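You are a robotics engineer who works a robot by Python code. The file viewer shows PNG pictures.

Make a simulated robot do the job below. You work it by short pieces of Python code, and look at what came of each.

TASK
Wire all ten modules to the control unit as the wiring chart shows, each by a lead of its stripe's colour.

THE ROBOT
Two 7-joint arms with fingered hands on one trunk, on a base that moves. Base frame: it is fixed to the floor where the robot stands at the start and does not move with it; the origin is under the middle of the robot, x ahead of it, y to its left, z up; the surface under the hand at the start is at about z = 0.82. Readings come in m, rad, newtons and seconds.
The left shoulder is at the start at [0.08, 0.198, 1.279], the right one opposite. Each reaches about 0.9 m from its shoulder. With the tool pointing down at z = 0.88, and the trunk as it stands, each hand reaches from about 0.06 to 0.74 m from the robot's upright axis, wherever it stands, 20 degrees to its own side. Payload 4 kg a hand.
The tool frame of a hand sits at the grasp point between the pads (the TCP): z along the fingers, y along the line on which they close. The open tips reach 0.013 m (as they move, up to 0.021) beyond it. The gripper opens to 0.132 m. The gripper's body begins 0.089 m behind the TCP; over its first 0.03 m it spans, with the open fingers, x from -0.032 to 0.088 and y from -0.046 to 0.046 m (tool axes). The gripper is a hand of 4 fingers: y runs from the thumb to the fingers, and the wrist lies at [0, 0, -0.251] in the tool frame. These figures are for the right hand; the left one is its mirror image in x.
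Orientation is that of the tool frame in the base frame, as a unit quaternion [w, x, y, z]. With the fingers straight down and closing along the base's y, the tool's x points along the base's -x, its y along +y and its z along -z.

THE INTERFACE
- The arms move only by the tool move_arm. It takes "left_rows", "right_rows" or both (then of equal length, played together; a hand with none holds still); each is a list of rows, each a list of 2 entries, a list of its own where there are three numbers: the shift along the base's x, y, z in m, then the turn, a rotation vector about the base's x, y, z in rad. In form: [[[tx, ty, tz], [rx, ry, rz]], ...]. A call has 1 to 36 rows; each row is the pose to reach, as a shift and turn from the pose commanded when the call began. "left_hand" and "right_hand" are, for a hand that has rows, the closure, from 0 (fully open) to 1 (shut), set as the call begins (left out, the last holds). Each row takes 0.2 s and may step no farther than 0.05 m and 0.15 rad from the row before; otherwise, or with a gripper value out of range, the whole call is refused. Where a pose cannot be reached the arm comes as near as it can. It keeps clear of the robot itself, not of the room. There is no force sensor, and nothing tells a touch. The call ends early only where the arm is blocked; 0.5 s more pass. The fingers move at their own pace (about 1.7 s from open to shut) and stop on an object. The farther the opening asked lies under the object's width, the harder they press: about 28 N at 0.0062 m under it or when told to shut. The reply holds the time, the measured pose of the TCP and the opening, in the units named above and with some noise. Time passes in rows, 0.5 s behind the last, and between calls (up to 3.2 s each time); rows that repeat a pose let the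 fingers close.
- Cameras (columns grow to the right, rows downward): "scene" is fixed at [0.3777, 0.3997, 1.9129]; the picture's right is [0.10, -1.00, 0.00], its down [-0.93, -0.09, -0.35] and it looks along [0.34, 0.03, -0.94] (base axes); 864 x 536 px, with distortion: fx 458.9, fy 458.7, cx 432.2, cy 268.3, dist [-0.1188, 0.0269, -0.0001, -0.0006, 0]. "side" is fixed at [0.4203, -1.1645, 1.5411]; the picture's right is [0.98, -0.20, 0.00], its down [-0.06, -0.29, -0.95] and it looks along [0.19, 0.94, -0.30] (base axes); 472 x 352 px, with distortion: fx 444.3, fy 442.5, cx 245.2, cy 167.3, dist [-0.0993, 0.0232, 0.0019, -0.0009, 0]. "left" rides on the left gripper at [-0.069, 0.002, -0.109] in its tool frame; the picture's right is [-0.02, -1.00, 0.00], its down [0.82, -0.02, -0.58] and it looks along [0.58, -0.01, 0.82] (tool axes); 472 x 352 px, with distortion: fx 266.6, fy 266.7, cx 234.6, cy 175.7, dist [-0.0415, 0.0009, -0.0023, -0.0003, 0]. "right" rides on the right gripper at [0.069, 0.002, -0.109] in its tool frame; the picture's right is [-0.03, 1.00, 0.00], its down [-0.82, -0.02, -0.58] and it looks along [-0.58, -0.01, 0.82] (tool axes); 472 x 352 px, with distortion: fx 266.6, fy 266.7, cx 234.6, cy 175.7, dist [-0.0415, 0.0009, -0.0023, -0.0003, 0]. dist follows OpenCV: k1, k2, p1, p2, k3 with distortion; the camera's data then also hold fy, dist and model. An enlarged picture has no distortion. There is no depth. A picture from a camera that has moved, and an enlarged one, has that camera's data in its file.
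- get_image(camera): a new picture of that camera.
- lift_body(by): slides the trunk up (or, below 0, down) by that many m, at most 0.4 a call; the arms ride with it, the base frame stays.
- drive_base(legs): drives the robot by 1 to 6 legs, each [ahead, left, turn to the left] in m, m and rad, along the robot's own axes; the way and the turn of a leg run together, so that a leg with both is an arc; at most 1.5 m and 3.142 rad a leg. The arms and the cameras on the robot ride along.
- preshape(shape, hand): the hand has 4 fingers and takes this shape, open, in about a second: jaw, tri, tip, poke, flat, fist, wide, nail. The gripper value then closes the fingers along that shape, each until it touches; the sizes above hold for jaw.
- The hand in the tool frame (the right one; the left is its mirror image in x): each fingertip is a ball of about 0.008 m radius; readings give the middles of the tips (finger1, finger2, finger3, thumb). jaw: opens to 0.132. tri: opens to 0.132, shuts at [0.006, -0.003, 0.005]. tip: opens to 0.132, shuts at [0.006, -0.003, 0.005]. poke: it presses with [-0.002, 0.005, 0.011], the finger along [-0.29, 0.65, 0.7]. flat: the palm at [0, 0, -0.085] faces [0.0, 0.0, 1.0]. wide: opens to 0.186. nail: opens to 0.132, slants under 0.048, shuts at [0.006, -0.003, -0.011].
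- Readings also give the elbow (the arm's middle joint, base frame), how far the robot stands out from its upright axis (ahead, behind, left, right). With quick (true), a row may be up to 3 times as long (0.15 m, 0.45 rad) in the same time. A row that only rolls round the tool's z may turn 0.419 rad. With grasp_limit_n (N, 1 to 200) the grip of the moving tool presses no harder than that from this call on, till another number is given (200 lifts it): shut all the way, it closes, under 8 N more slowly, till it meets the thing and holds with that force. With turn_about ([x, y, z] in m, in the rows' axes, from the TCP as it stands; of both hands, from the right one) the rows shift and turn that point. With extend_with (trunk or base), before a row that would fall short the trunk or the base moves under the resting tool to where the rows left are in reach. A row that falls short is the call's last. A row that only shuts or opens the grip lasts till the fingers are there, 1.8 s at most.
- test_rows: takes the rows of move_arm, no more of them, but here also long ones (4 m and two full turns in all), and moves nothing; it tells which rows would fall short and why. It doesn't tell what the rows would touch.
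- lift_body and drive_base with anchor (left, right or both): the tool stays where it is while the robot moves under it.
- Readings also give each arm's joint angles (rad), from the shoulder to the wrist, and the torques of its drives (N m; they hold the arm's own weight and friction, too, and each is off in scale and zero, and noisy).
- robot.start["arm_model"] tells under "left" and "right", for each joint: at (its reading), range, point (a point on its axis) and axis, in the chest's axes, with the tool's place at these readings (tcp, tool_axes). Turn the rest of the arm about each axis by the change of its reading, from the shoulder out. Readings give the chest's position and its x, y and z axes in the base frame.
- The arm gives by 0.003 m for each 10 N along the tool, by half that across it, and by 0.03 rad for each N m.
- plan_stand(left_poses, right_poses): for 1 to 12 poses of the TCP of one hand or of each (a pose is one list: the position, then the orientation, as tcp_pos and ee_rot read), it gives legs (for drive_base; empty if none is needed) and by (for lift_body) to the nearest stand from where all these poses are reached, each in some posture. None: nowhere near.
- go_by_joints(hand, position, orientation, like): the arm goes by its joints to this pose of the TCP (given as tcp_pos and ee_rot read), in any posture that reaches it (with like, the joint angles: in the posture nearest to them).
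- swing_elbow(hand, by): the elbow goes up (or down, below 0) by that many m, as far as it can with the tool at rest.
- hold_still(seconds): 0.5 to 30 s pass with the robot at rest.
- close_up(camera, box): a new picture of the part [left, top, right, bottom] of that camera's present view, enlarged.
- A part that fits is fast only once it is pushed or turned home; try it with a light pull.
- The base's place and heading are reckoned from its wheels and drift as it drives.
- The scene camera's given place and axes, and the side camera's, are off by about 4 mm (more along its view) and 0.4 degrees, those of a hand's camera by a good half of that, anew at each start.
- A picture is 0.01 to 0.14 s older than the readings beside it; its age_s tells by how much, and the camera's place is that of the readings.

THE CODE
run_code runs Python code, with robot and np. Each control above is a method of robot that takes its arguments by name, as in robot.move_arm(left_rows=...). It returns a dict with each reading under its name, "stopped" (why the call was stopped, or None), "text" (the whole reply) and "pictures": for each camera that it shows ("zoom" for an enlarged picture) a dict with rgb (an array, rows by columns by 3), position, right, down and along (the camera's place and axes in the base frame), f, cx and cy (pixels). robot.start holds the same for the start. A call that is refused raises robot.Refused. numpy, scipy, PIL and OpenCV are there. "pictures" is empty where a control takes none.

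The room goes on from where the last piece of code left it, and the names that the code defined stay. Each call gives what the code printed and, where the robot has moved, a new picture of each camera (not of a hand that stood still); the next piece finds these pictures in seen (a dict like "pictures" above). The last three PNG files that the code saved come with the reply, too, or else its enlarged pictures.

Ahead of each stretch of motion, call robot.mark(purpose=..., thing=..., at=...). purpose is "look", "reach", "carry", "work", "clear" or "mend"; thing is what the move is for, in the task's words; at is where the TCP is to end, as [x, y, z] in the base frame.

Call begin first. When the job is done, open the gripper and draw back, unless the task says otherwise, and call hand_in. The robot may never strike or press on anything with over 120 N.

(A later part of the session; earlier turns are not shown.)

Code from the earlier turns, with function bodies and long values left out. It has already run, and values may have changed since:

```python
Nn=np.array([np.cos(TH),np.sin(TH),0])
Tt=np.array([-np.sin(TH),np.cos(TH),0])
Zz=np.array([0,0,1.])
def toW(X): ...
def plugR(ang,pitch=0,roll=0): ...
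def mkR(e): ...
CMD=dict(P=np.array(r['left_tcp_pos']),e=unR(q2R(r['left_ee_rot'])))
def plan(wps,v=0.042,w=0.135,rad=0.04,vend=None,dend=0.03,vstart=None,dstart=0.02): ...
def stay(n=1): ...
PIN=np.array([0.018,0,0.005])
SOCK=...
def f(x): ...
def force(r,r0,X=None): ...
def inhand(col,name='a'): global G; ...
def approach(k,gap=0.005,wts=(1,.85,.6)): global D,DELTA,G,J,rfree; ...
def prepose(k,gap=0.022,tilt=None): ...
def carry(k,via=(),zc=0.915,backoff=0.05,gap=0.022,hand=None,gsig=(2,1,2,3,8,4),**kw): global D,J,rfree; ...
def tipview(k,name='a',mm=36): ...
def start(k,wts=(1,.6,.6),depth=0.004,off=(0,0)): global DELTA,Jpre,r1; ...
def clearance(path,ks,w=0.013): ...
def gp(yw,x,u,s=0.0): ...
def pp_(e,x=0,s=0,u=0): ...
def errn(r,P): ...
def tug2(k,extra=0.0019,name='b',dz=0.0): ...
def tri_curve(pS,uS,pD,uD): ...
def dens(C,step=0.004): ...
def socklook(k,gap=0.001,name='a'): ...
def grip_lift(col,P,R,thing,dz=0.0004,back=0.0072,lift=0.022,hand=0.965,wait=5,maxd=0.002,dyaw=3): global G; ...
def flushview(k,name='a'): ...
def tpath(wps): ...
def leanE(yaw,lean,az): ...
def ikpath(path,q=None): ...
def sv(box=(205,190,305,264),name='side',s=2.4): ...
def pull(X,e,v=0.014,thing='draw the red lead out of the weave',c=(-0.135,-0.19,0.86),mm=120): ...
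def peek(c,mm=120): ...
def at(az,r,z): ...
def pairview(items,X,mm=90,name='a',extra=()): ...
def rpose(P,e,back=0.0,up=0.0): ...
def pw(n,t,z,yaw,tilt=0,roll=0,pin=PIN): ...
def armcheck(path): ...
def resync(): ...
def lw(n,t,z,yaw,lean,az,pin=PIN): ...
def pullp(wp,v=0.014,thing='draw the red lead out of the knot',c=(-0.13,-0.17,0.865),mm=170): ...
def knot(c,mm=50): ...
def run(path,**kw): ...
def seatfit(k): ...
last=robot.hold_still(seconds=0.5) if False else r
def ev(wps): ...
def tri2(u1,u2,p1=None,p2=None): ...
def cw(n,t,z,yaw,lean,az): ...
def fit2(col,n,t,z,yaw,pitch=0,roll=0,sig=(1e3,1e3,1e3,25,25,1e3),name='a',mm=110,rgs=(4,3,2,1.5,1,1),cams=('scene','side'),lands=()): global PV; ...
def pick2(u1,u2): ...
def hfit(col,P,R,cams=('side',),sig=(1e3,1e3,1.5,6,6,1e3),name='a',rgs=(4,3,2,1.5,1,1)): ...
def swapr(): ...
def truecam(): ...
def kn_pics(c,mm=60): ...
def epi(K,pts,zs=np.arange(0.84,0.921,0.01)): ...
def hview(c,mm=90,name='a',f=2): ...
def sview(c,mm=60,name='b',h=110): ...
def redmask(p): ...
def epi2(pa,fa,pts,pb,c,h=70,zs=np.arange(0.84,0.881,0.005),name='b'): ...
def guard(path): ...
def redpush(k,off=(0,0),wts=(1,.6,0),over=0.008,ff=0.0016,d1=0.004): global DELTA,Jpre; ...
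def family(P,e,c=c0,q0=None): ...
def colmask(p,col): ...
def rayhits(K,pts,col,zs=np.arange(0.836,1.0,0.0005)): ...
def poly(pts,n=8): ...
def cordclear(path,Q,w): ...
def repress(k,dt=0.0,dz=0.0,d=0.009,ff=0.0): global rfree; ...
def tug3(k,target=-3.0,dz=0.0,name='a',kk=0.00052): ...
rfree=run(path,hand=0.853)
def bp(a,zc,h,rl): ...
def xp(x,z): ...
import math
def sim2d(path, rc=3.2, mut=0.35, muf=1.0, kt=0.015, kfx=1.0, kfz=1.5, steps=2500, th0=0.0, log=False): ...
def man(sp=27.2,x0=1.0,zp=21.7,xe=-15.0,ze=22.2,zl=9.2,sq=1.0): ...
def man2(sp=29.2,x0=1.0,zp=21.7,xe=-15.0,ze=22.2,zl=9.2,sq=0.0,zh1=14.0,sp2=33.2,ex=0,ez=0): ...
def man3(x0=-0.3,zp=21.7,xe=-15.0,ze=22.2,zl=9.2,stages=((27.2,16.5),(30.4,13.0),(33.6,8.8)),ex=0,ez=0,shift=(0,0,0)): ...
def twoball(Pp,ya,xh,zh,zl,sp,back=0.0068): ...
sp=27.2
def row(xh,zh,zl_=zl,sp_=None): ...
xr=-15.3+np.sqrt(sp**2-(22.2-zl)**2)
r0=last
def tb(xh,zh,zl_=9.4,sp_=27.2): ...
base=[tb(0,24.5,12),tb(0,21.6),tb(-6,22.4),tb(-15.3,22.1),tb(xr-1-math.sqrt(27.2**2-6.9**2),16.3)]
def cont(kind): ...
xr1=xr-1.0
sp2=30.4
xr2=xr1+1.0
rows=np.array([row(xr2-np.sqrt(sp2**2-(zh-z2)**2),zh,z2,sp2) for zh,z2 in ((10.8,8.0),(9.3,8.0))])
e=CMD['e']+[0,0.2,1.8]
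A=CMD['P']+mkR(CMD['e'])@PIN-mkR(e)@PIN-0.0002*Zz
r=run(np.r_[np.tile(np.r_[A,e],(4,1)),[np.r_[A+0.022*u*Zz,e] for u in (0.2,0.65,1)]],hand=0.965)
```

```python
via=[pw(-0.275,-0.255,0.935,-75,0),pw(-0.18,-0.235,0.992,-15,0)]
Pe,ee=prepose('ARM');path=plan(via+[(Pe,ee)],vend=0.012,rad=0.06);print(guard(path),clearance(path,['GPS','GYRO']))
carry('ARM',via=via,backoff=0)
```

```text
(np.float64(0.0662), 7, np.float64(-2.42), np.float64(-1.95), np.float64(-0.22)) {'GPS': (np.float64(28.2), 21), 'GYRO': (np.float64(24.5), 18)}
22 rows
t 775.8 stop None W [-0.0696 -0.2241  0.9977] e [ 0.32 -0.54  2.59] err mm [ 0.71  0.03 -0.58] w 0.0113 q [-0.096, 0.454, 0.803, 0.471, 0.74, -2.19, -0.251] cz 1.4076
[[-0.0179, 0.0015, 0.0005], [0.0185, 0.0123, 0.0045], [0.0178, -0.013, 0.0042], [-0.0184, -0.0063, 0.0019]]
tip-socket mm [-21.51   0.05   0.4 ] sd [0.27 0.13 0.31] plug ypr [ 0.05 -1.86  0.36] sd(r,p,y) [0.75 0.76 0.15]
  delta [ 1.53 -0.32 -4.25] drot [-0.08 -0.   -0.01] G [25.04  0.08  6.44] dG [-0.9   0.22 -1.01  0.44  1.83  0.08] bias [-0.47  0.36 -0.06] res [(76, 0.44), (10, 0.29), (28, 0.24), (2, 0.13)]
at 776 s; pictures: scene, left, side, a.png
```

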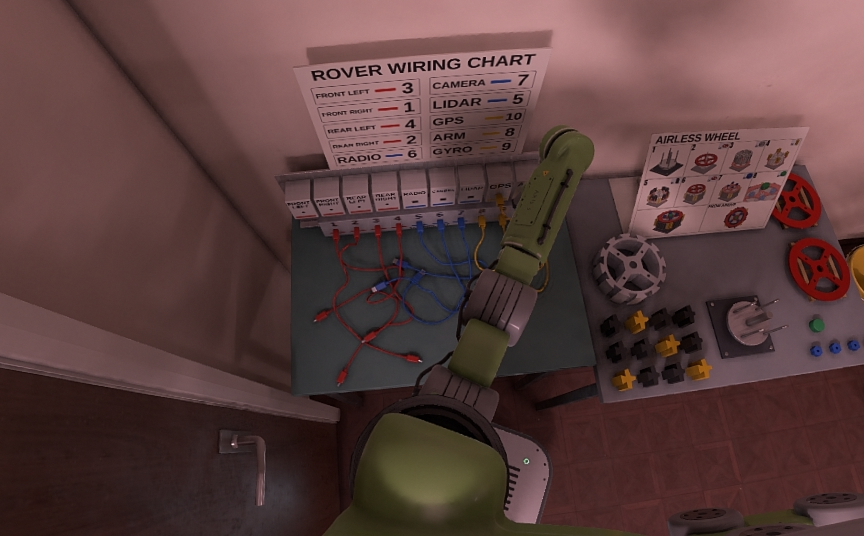

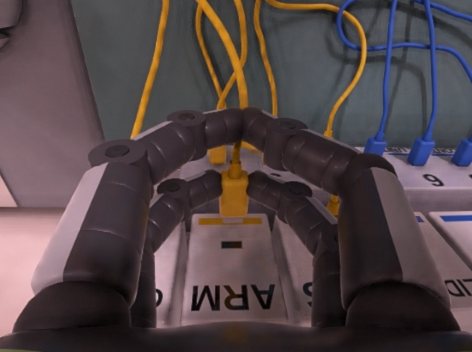

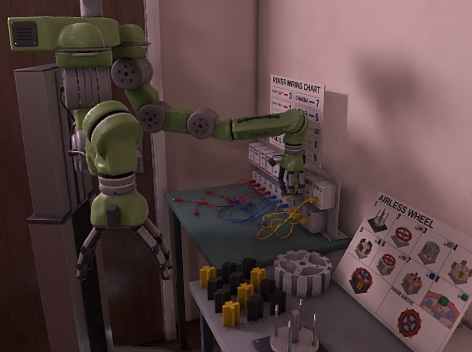

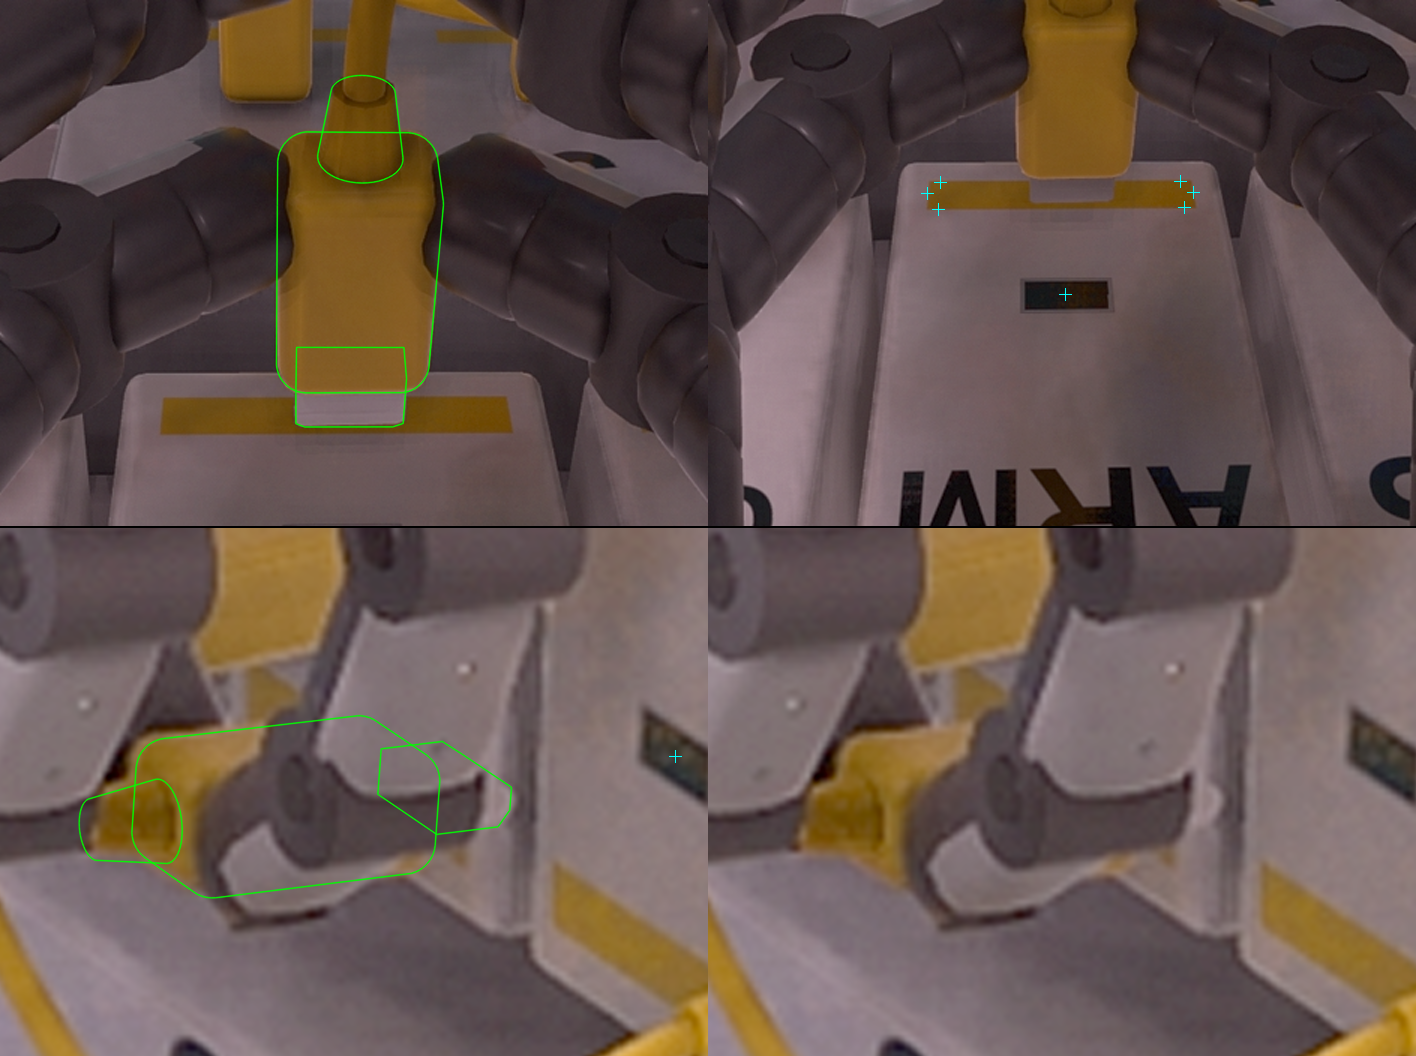

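```python
approach('ARM',gap=0.005,wts=(1,.85,.6))
```

```text
t 777.1 stop None W [-0.052  -0.2229  0.9963] e [0.76 0.9  1.98] err mm [ 1.96  1.2  -0.26] w 0.0113 q [-0.086, 0.51, 0.712, 0.506, 0.707, -2.147, -0.281] cz 1.4076
tip-socket mm [-5.05 -0.19  1.03] sd [0.29 0.11 0.43] plug ypr [-0.05  0.91 -0.21] sd(r,p,y) [0.9  0.8  0.18]
  delta [ 1.57 -0.44 -3.73] drot [-0.02 -0.   -0.05] G [24.95  0.1   6.4 ] dG [-0.09  0.02 -0.04 -0.41 -1.19 -0.01] bias [-0.9   0.04  0.06] res [(74, 0.39), (8, 0.1), (2, 0.42), (2, 0.02)]
at 777 s; pictures: scene, left, side, a.png
```

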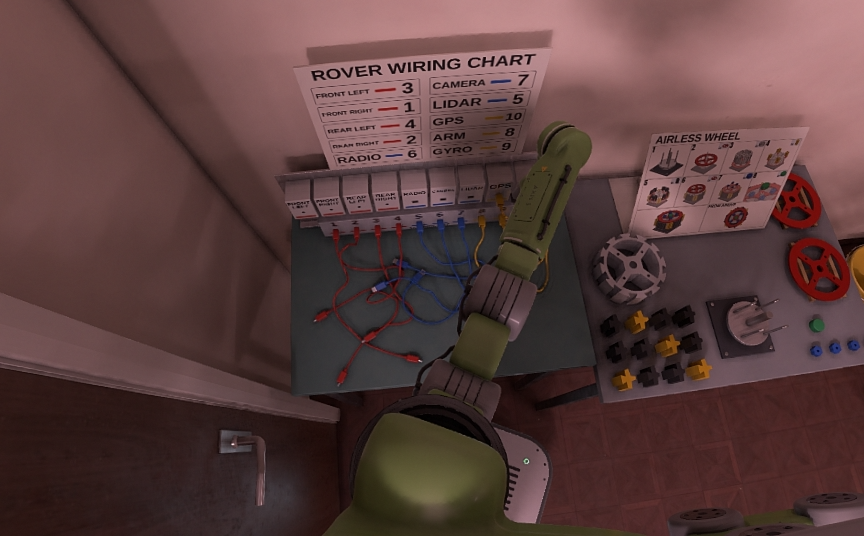

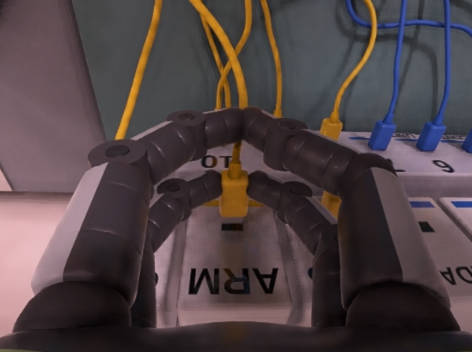

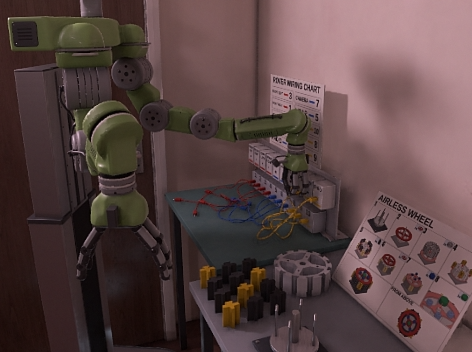

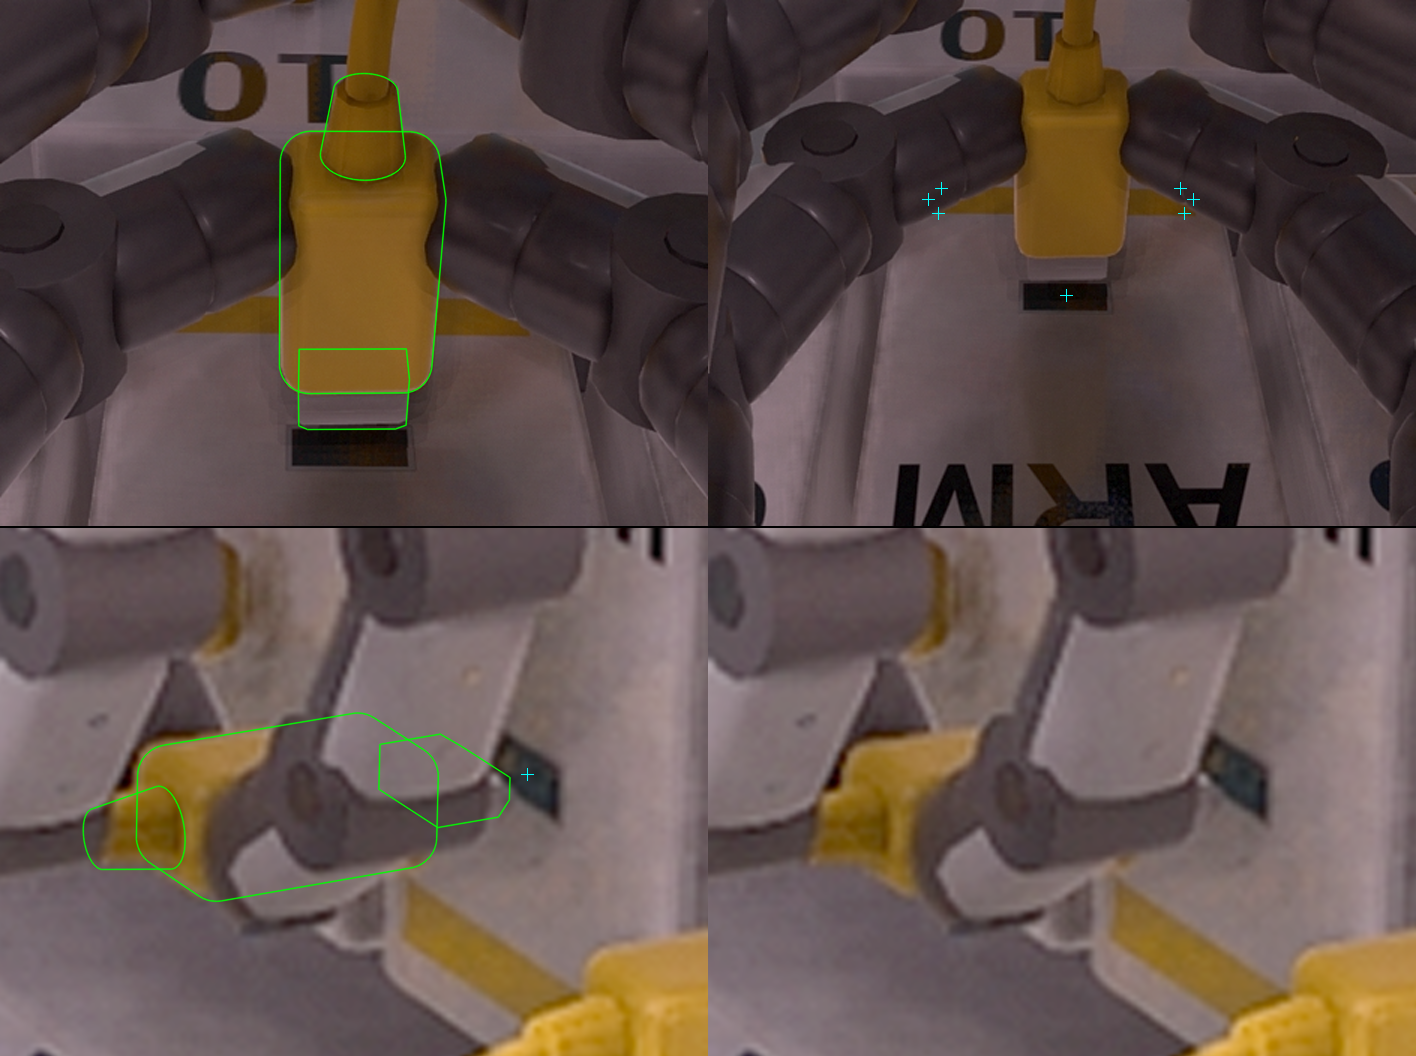

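```python
start('ARM',wts=(1,0.3,0.5),depth=0.003,off=(0,0.0006))
```

```text
t 778.1 stop None W [-0.0462 -0.2223  0.9961] e [0.76 0.82 2.33] err mm [-0.28  1.74 -0.26] w 0.0113 q [-0.079, 0.56, 0.668, 0.482, 0.693, -2.128, -0.302] cz 1.4063
start (array([ 4.6, -0. , -1.1]), 2.0) [0.0015, 0.0123, -0.013, -0.0063]
tip-socket mm [1.78 0.11 1.7 ] sd [0.56 0.46 0.55] plug ypr [-0.08  1.31  0.11] sd(r,p,y) [0.65 0.96 0.16]
  delta [ 0.21 -0.36 -2.52] drot [ 0.01 -0.    0.01] G [25.09  0.09  6.78] dG [ 0.32 -0.01  0.38  0.18 -0.67 -0.14] bias [-1.    0.03 -0.19] res [(78, 0.44), (9, 0.21), (2, 1.24)]
at 778 s; pictures: scene, left, side, b.png, a.png
```

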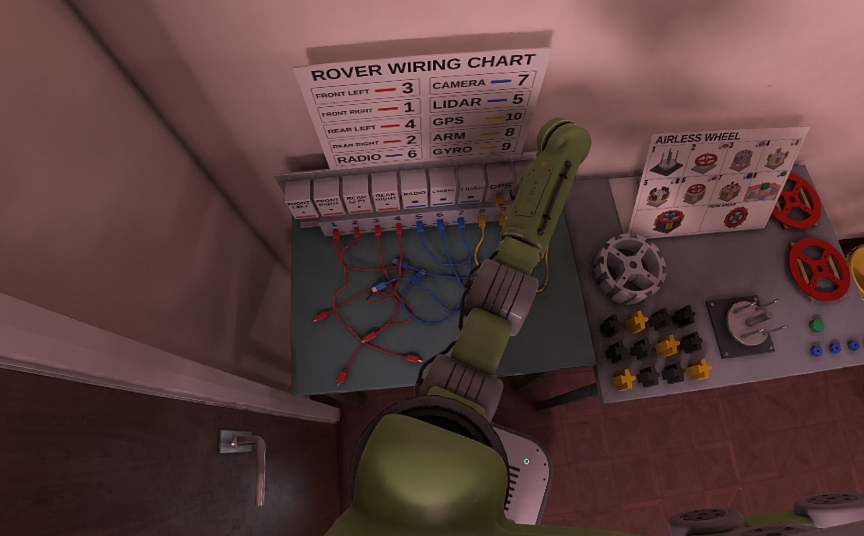

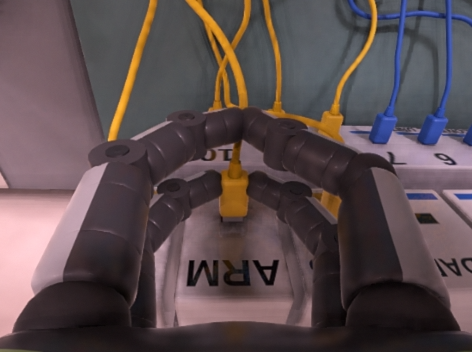

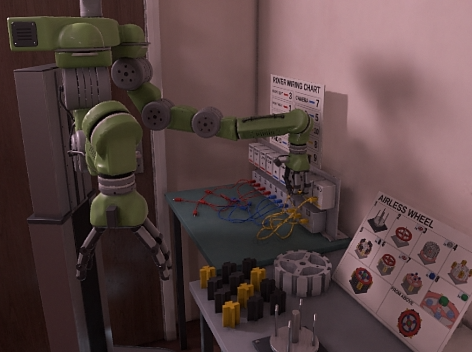

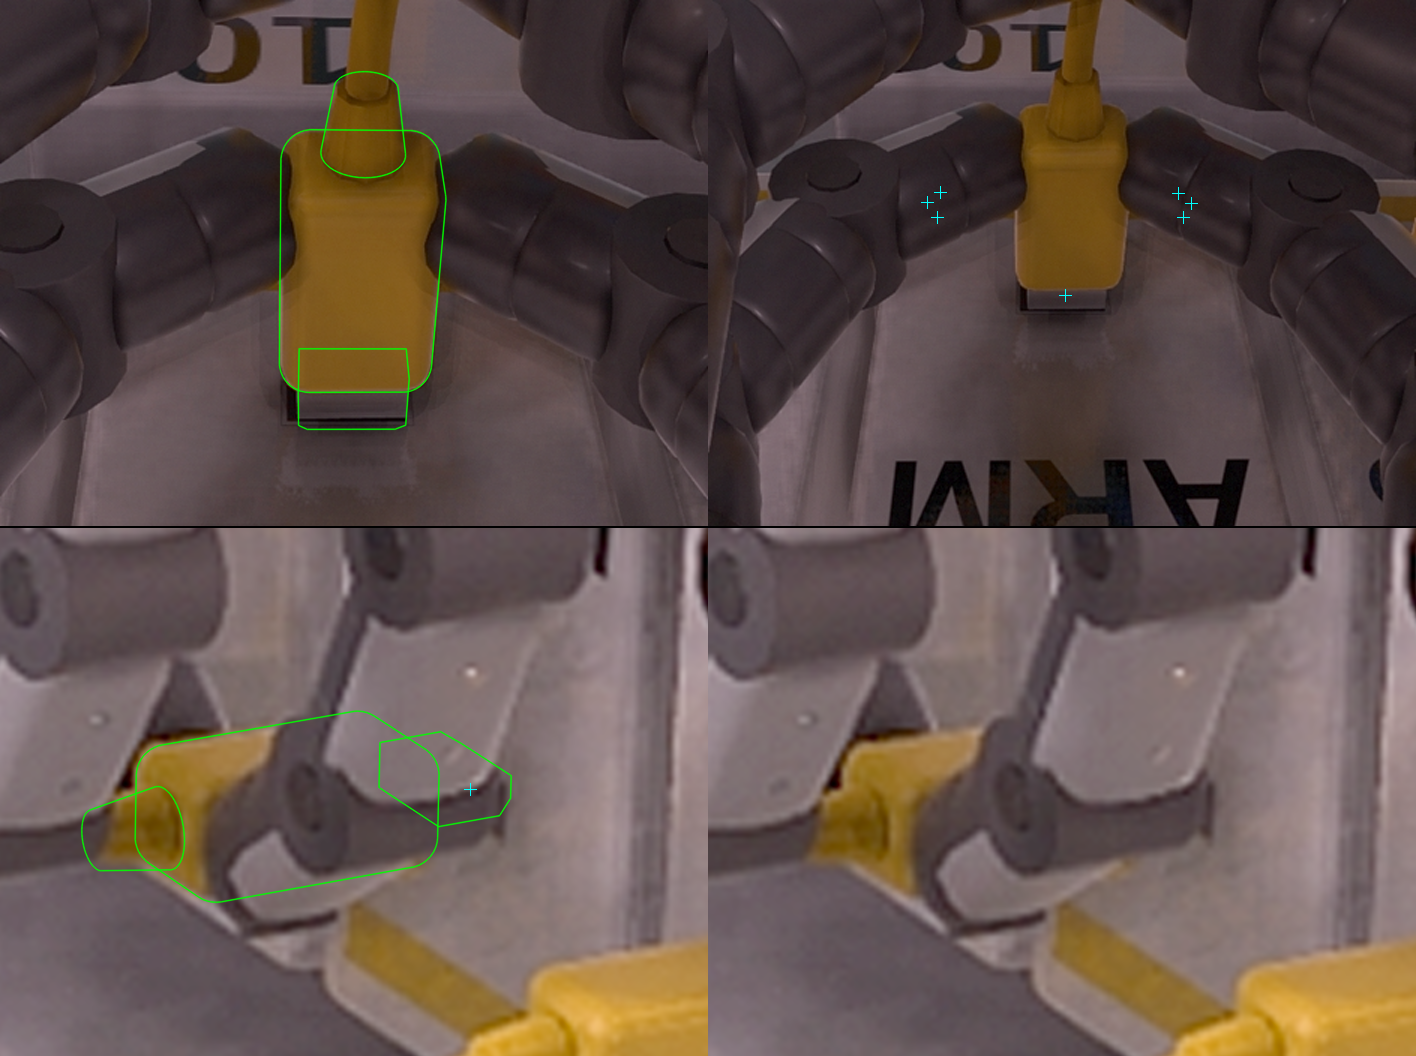

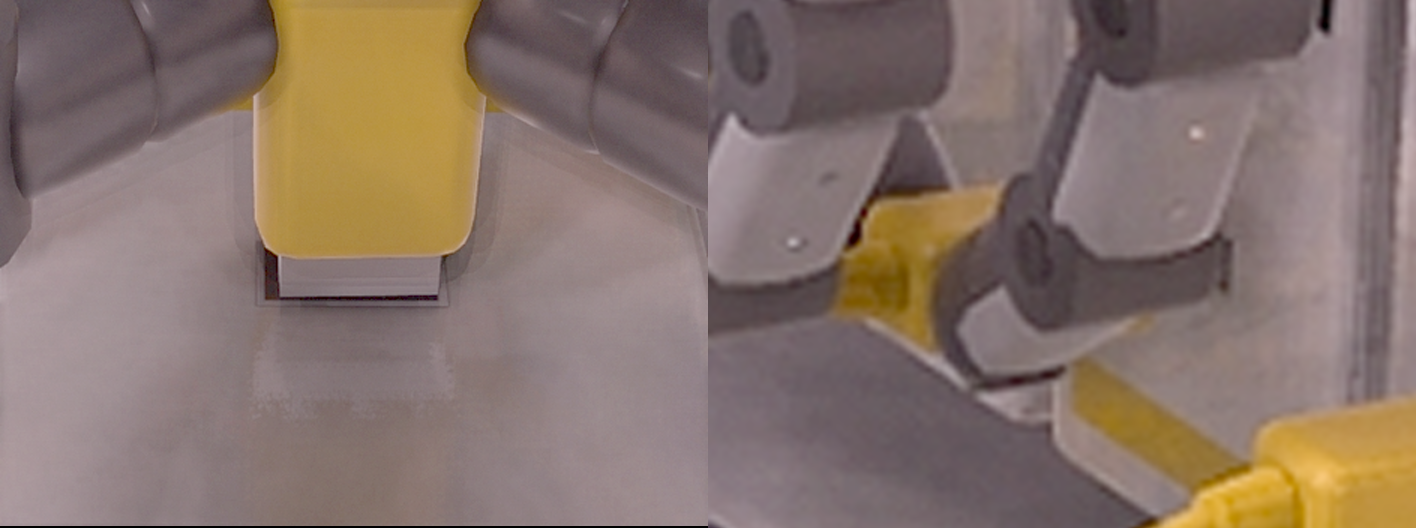

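```python
A=CMD['P']-0.0006*Tt;e=CMD['e'].copy()
r=run(np.array([np.r_[A+0.0008*Nn,e],np.r_[A+0.003*Nn,e]]));F=force(r,rfree)[0];print(F);tipview('ARM','b',mm=40)
if F[0]<7.5:
    B=CMD['P'].copy();d=0.0087-0.0038+0.0075;n=4
    r=run(np.array([np.r_[B+d*u*Nn+0.0008*min(1,1.5*u)*Zz,e+[0,0.4*u,0]] for u in np.arange(1,n+1)/n]),hand=1.0);print('push',force(r,rfree));tipview('ARM','a',mm=50)
```

```text
t 778.9 stop None W [-0.0445 -0.2231  0.9949] e [0.76 0.59 2.36] err mm [-1.61  1.49 -1.46] w 0.0113 q [-0.077, 0.581, 0.646, 0.473, 0.686, -2.115, -0.309] cz 1.4064
[ 7.7 -0.2 -1. ]
at 779 s; pictures: scene, side, b.png
```

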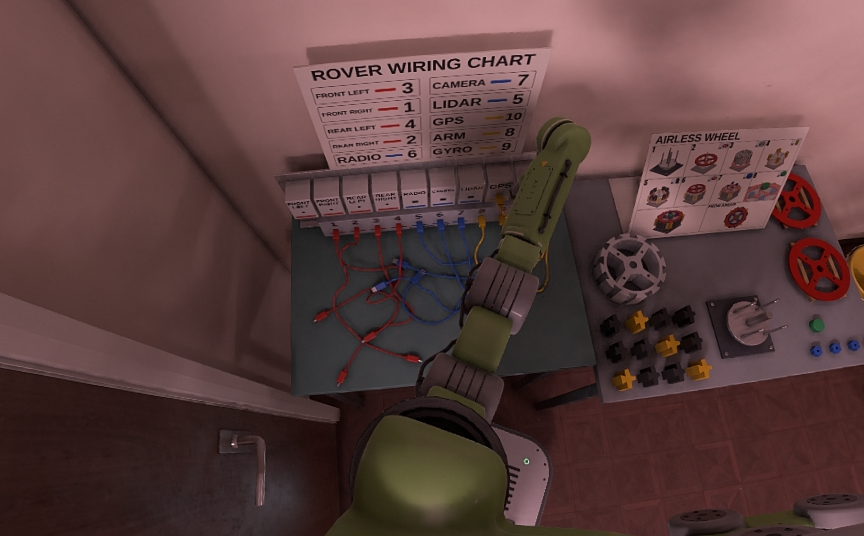

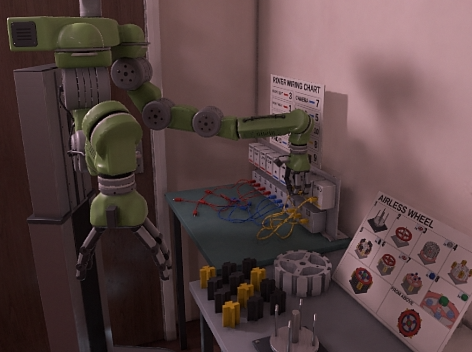

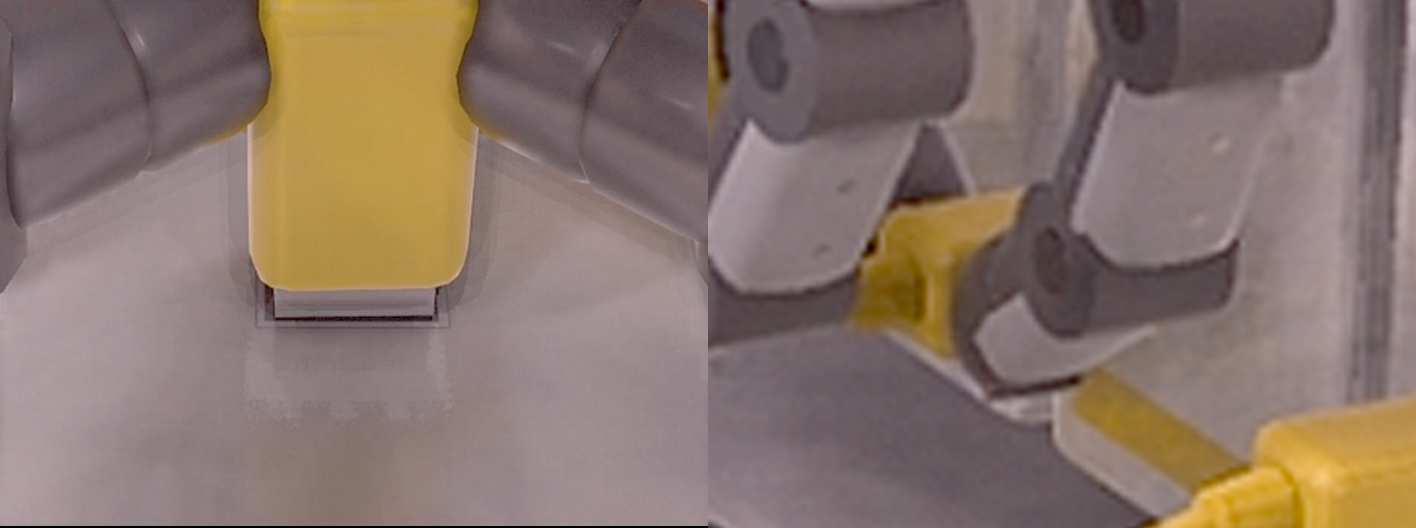

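```python
B=CMD['P'].copy();e=CMD['e'].copy()
rows=np.array([np.r_[B+a*1e-3*Nn+b*1e-3*Zz,e+[0,c,0]] for a,b,c in ((0.5,1.2,0.2),(3,1.6,0.3),(6,1.9,0.4),(8.8,2.1,0.5),(11,2.3,0.6))])
r=run(rows,hand=1.0);print('push',force(r,rfree),[t[1] for t in r['left_fingertips']]);tipview('ARM','a',mm=50)
```

```text
t 780.2 stop None W [-0.0377 -0.2235  0.9958] e [0.76 0.63 2.7 ] err mm [-5.75  1.14 -2.86] w 0.0113 q [-0.072, 0.641, 0.592, 0.445, 0.668, -2.087, -0.332] cz 1.4062
push (array([17.9, -1.5,  0.4]), 2.3) [0.0006, 0.0123, -0.013, -0.0063]
at 780 s; pictures: scene, left, side, a.png
```

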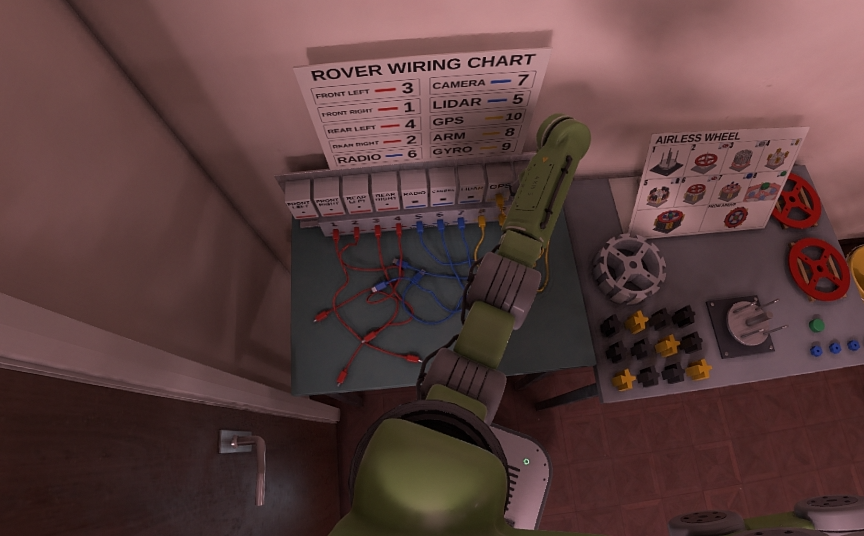

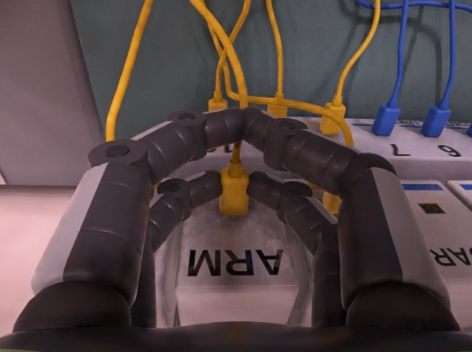

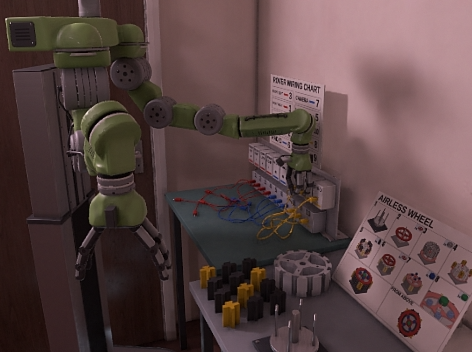

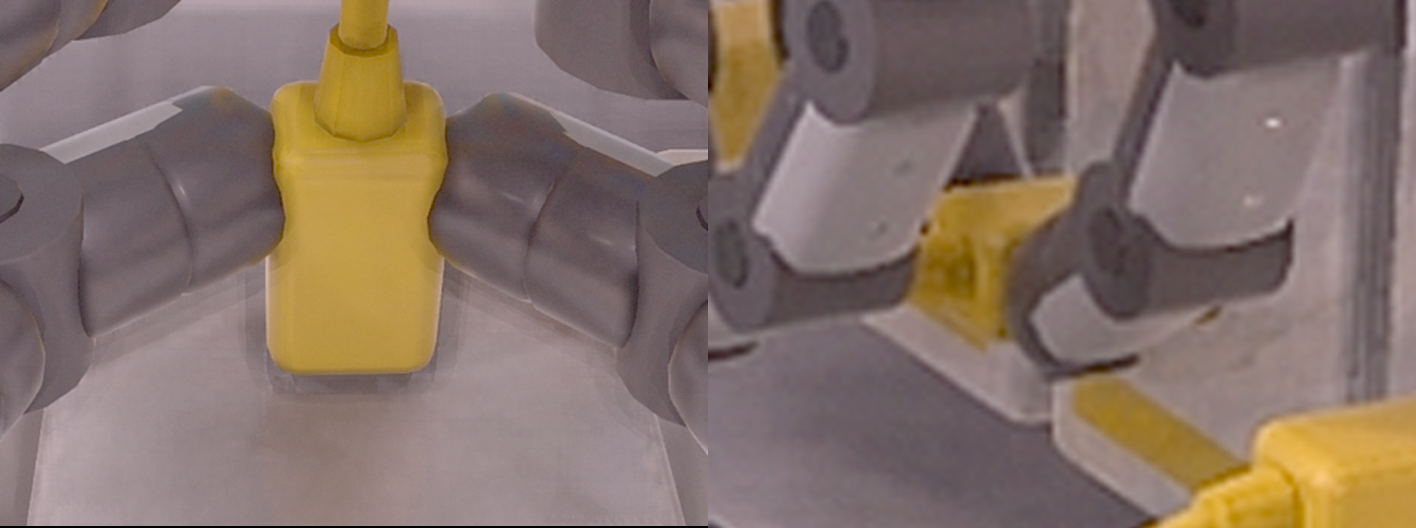

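```python
tug3('ARM',target=-3,dz=-0.0027,kk=0.00047,name='b')
print(toW(np.array(last['left_tcp_pos'])))
```

```text
t 781.5 stop None W [-0.039  -0.2237  0.995 ] e [0.86 1.19 2.52] err mm [ 2.7   0.91 -0.96] w 0.0113 q [-0.077, 0.586, 0.641, 0.473, 0.674, -2.103, -0.316] cz 1.4064
pull 9.8 (array([-0.6, -1.2, -0.8]), 1.0)
[-0.039  -0.2237  0.995 ]
at 782 s; pictures: scene, side, b.png
```

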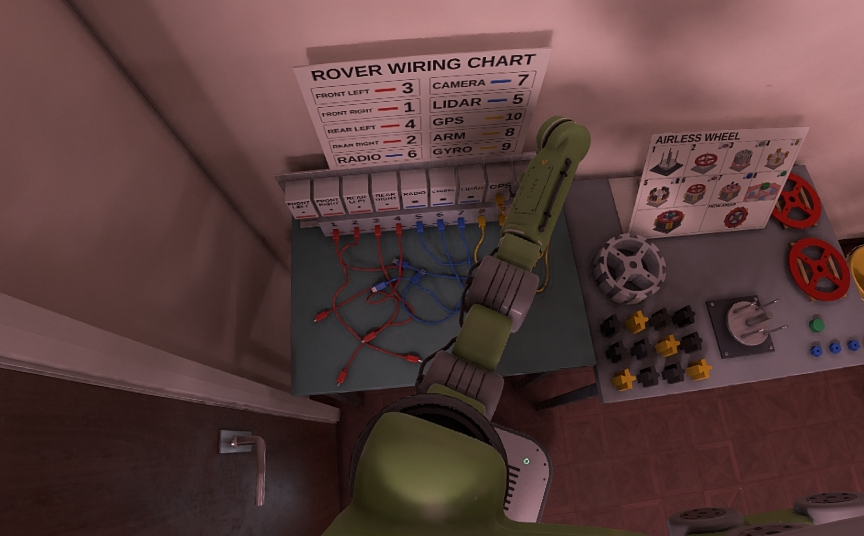

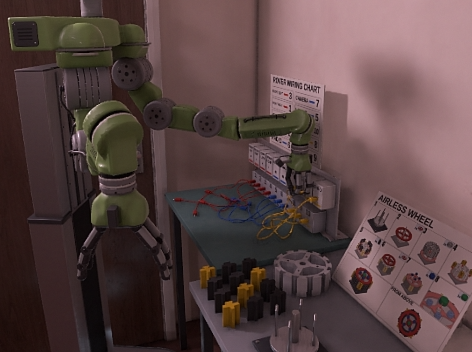

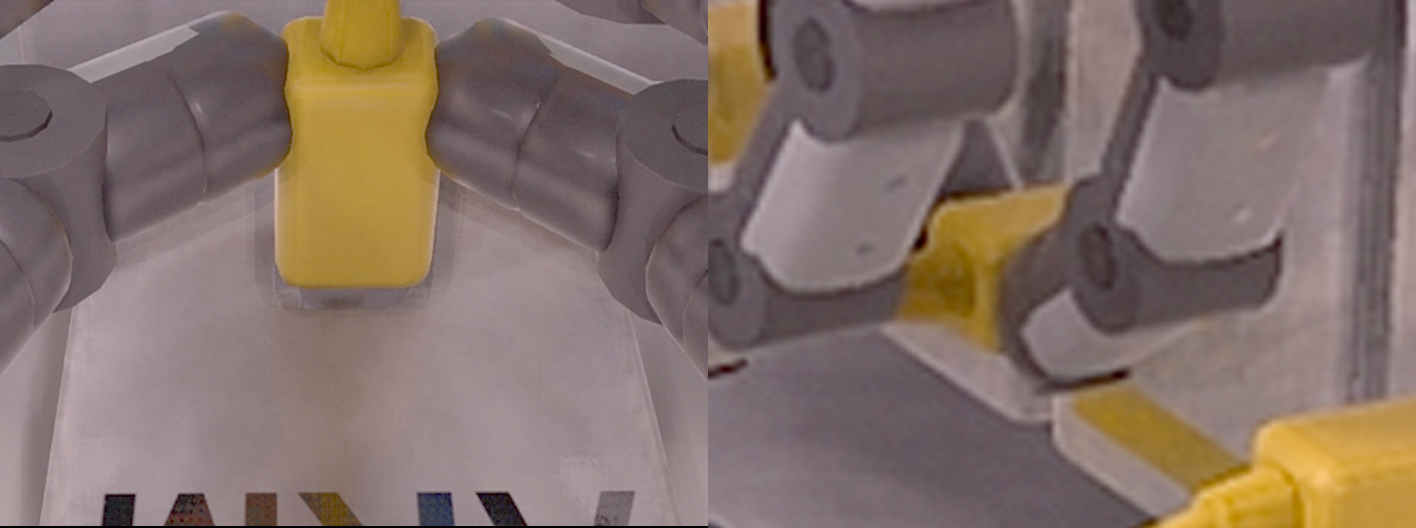

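```python
n0=toW(np.array(last['left_tcp_pos']))[0]
r=run(np.array([np.r_[CMD['P']-0.002*Nn,CMD['e']]]));F=force(r,rfree);print(F);tipview('ARM','b',mm=55)
moved=(n0-toW(np.array(last['left_tcp_pos']))[0])*1e3;print(moved)
Pg,eg=pw(-0.0238,-0.1605,0.9862,0,2,0)
wps=[(CMD['P']+0.022*Zz-0.003*Nn,CMD['e']),(Pg+0.024*Zz-0.002*Nn,eg),(Pg,eg)]
path=np.r_[stay(2),plan(wps,v=0.022,rad=0.01,vstart=0.01,dstart=0.012,vend=0.008,dend=0.02)];print(len(path),clearance(path,['GYRO'],0.019),clearance(path[5:],['ARM'],0.019),clearance(path[:-3],['GPS'],0.019))
```

```text
t 782.0 stop None W [-0.0394 -0.2237  0.9952] e [0.98 1.28 2.28] err mm [ 4.39  0.87 -0.76] w 0.0113 q [-0.079, 0.574, 0.656, 0.478, 0.677, -2.11, -0.311] cz 1.4064
(array([-6.6, -0.3,  1.2]), 2.8)
0.3137702765391298
12 {'GYRO': (np.float64(12.5), 0)} {'ARM': (np.float64(5.8), 0)} {'GPS': (np.float64(5.6), 8)}
at 782 s; pictures: scene, side, b.png
```

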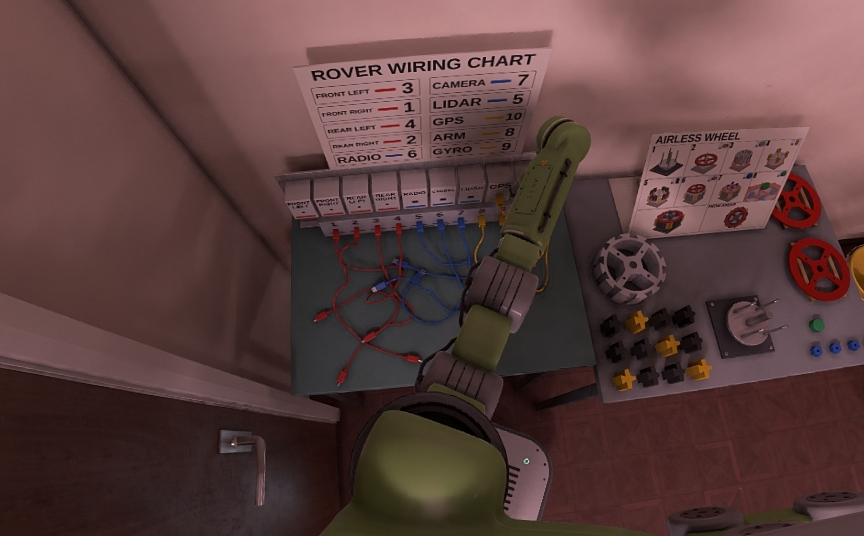

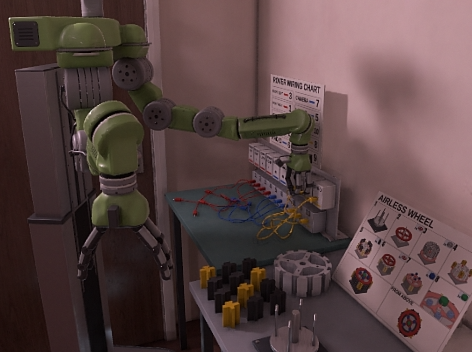

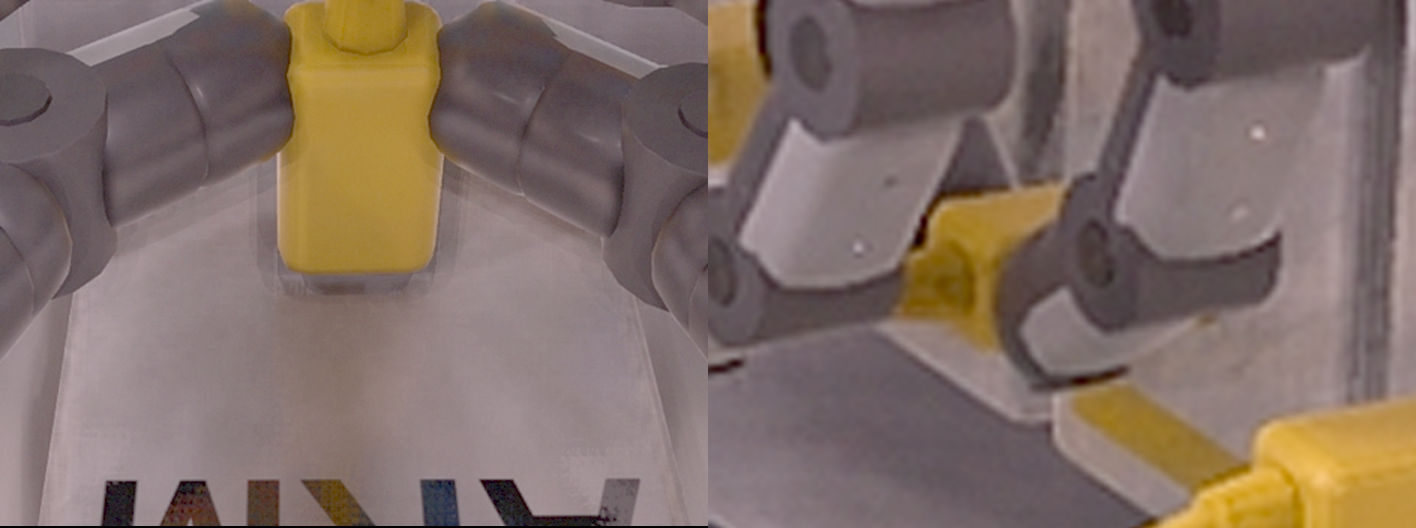

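```python
print(np.round(toW(Pg),4) if np.ndim(Pg)==1 else Pg, eg)
print(len(path), guard(path))
print(list(SOCK.keys()))
```

```text
[-0.0435 -0.1601  0.9943] [0. 2. 0.]
12 (np.float64(0.1636), 8, np.float64(-2.25), np.float64(-0.39), np.float64(-0.27))
[1, 2, 3, 4, 5, 6, 7, 8, 9, 10, 'FL', 'FR', 'RL', 'RR', 'RADIO', 'CAMERA', 'LIDAR', 'GPS', 'ARM', 'GYRO']
at 782 s; pictures: none, as the robot has not moved
```

```python
print(np.round([toW(p[:3]) for p in path],4))
robot.mark(purpose='clear',thing='the seated ARM plug',at=path[5,:3].tolist())
robot.mark(purpose='reach',thing='yellow plug in module GPS',at=Pg.tolist())
rfree=run(path,hand=0.84)
tipview('GPS','a',mm=60)
```

```text
[[-0.0437 -0.2246  0.996 ]
 [-0.0437 -0.2246  0.996 ]
 [-0.044  -0.2246  0.9979]
 [-0.0448 -0.2246  1.0039]
 [-0.0464 -0.2214  1.0161]
 [-0.0463 -0.2011  1.0181]
 [-0.0459 -0.1803  1.0182]
 [-0.0456 -0.1649  1.0174]
 [-0.0447 -0.1601  1.0084]
 [-0.0441 -0.1601  1.0006]
 [-0.0437 -0.1601  0.9959]
 [-0.0435 -0.1601  0.9943]]
t 785.4 stop None W [-0.0432 -0.1583  0.9939] e [ 0.19  2.06 -0.09] err mm [ 0.31  1.75 -0.4 ] w 0.0214 q [0.04, 0.337, 0.843, 0.602, 0.749, -2.173, -0.398] cz 1.4067
at 785 s; pictures: scene, left, side, a.png
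```

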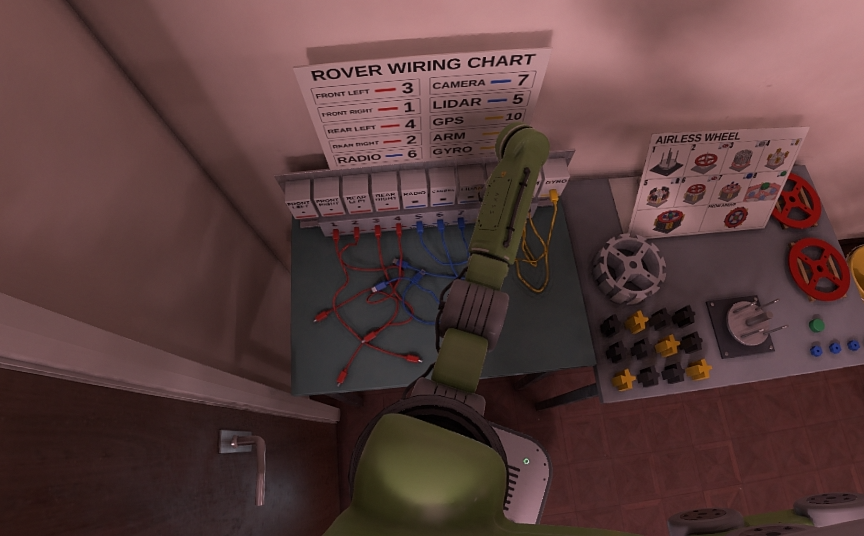

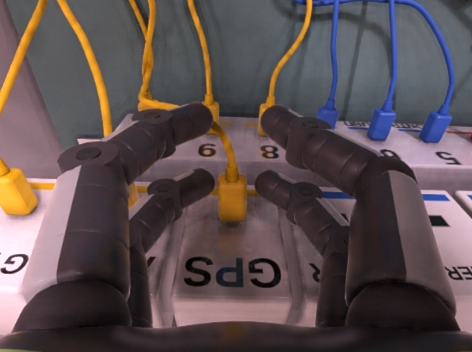

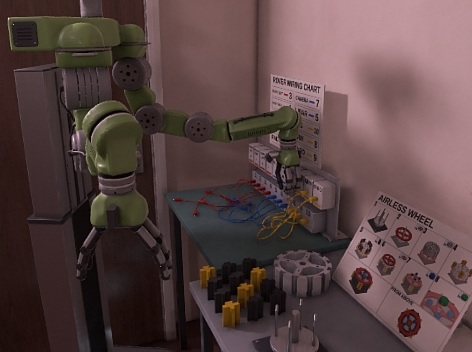

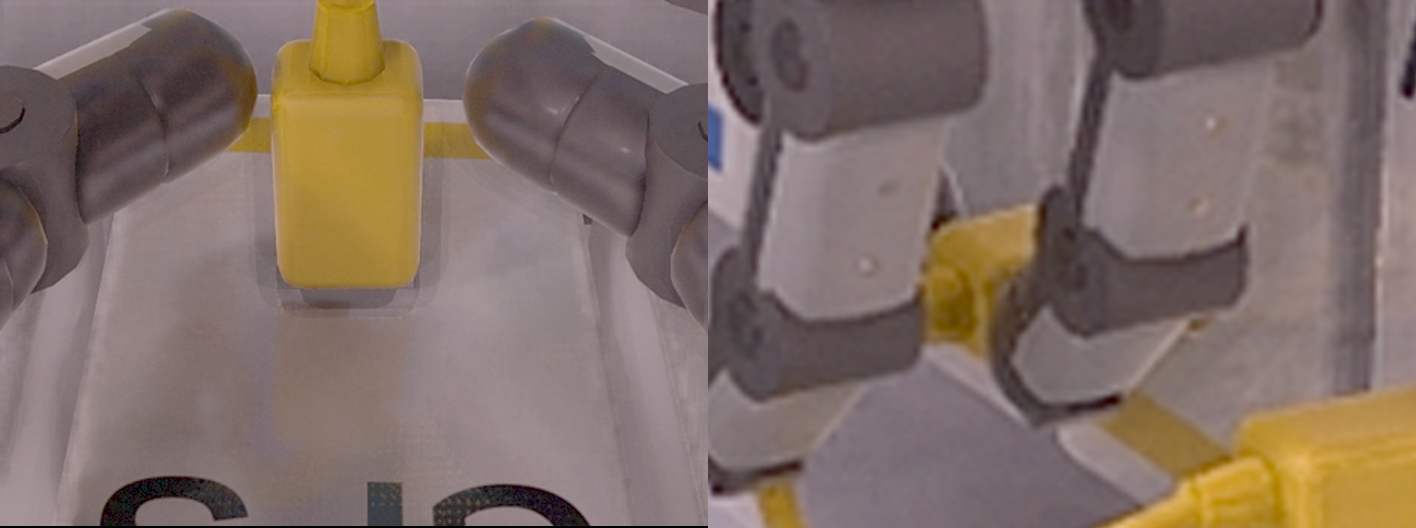

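```python
repress('GPS',dt=-0.0008,d=0.009,ff=0.002)
```

```text
t 787.8 stop None W [-0.0396 -0.1611  0.9949] e [ 0.19  1.72 -0.06] err mm [-5.06 -0.21 -1.4 ] w 0.0039 q [0.044, 0.391, 0.778, 0.602, 0.75, -2.173, -0.403] cz 1.4065
push (array([16.5,  0.3, -1.6]), 2.0) [0.0039, 0.0113, -0.0137, -0.0045]
at 788 s; pictures: scene, left, side, a.png
```

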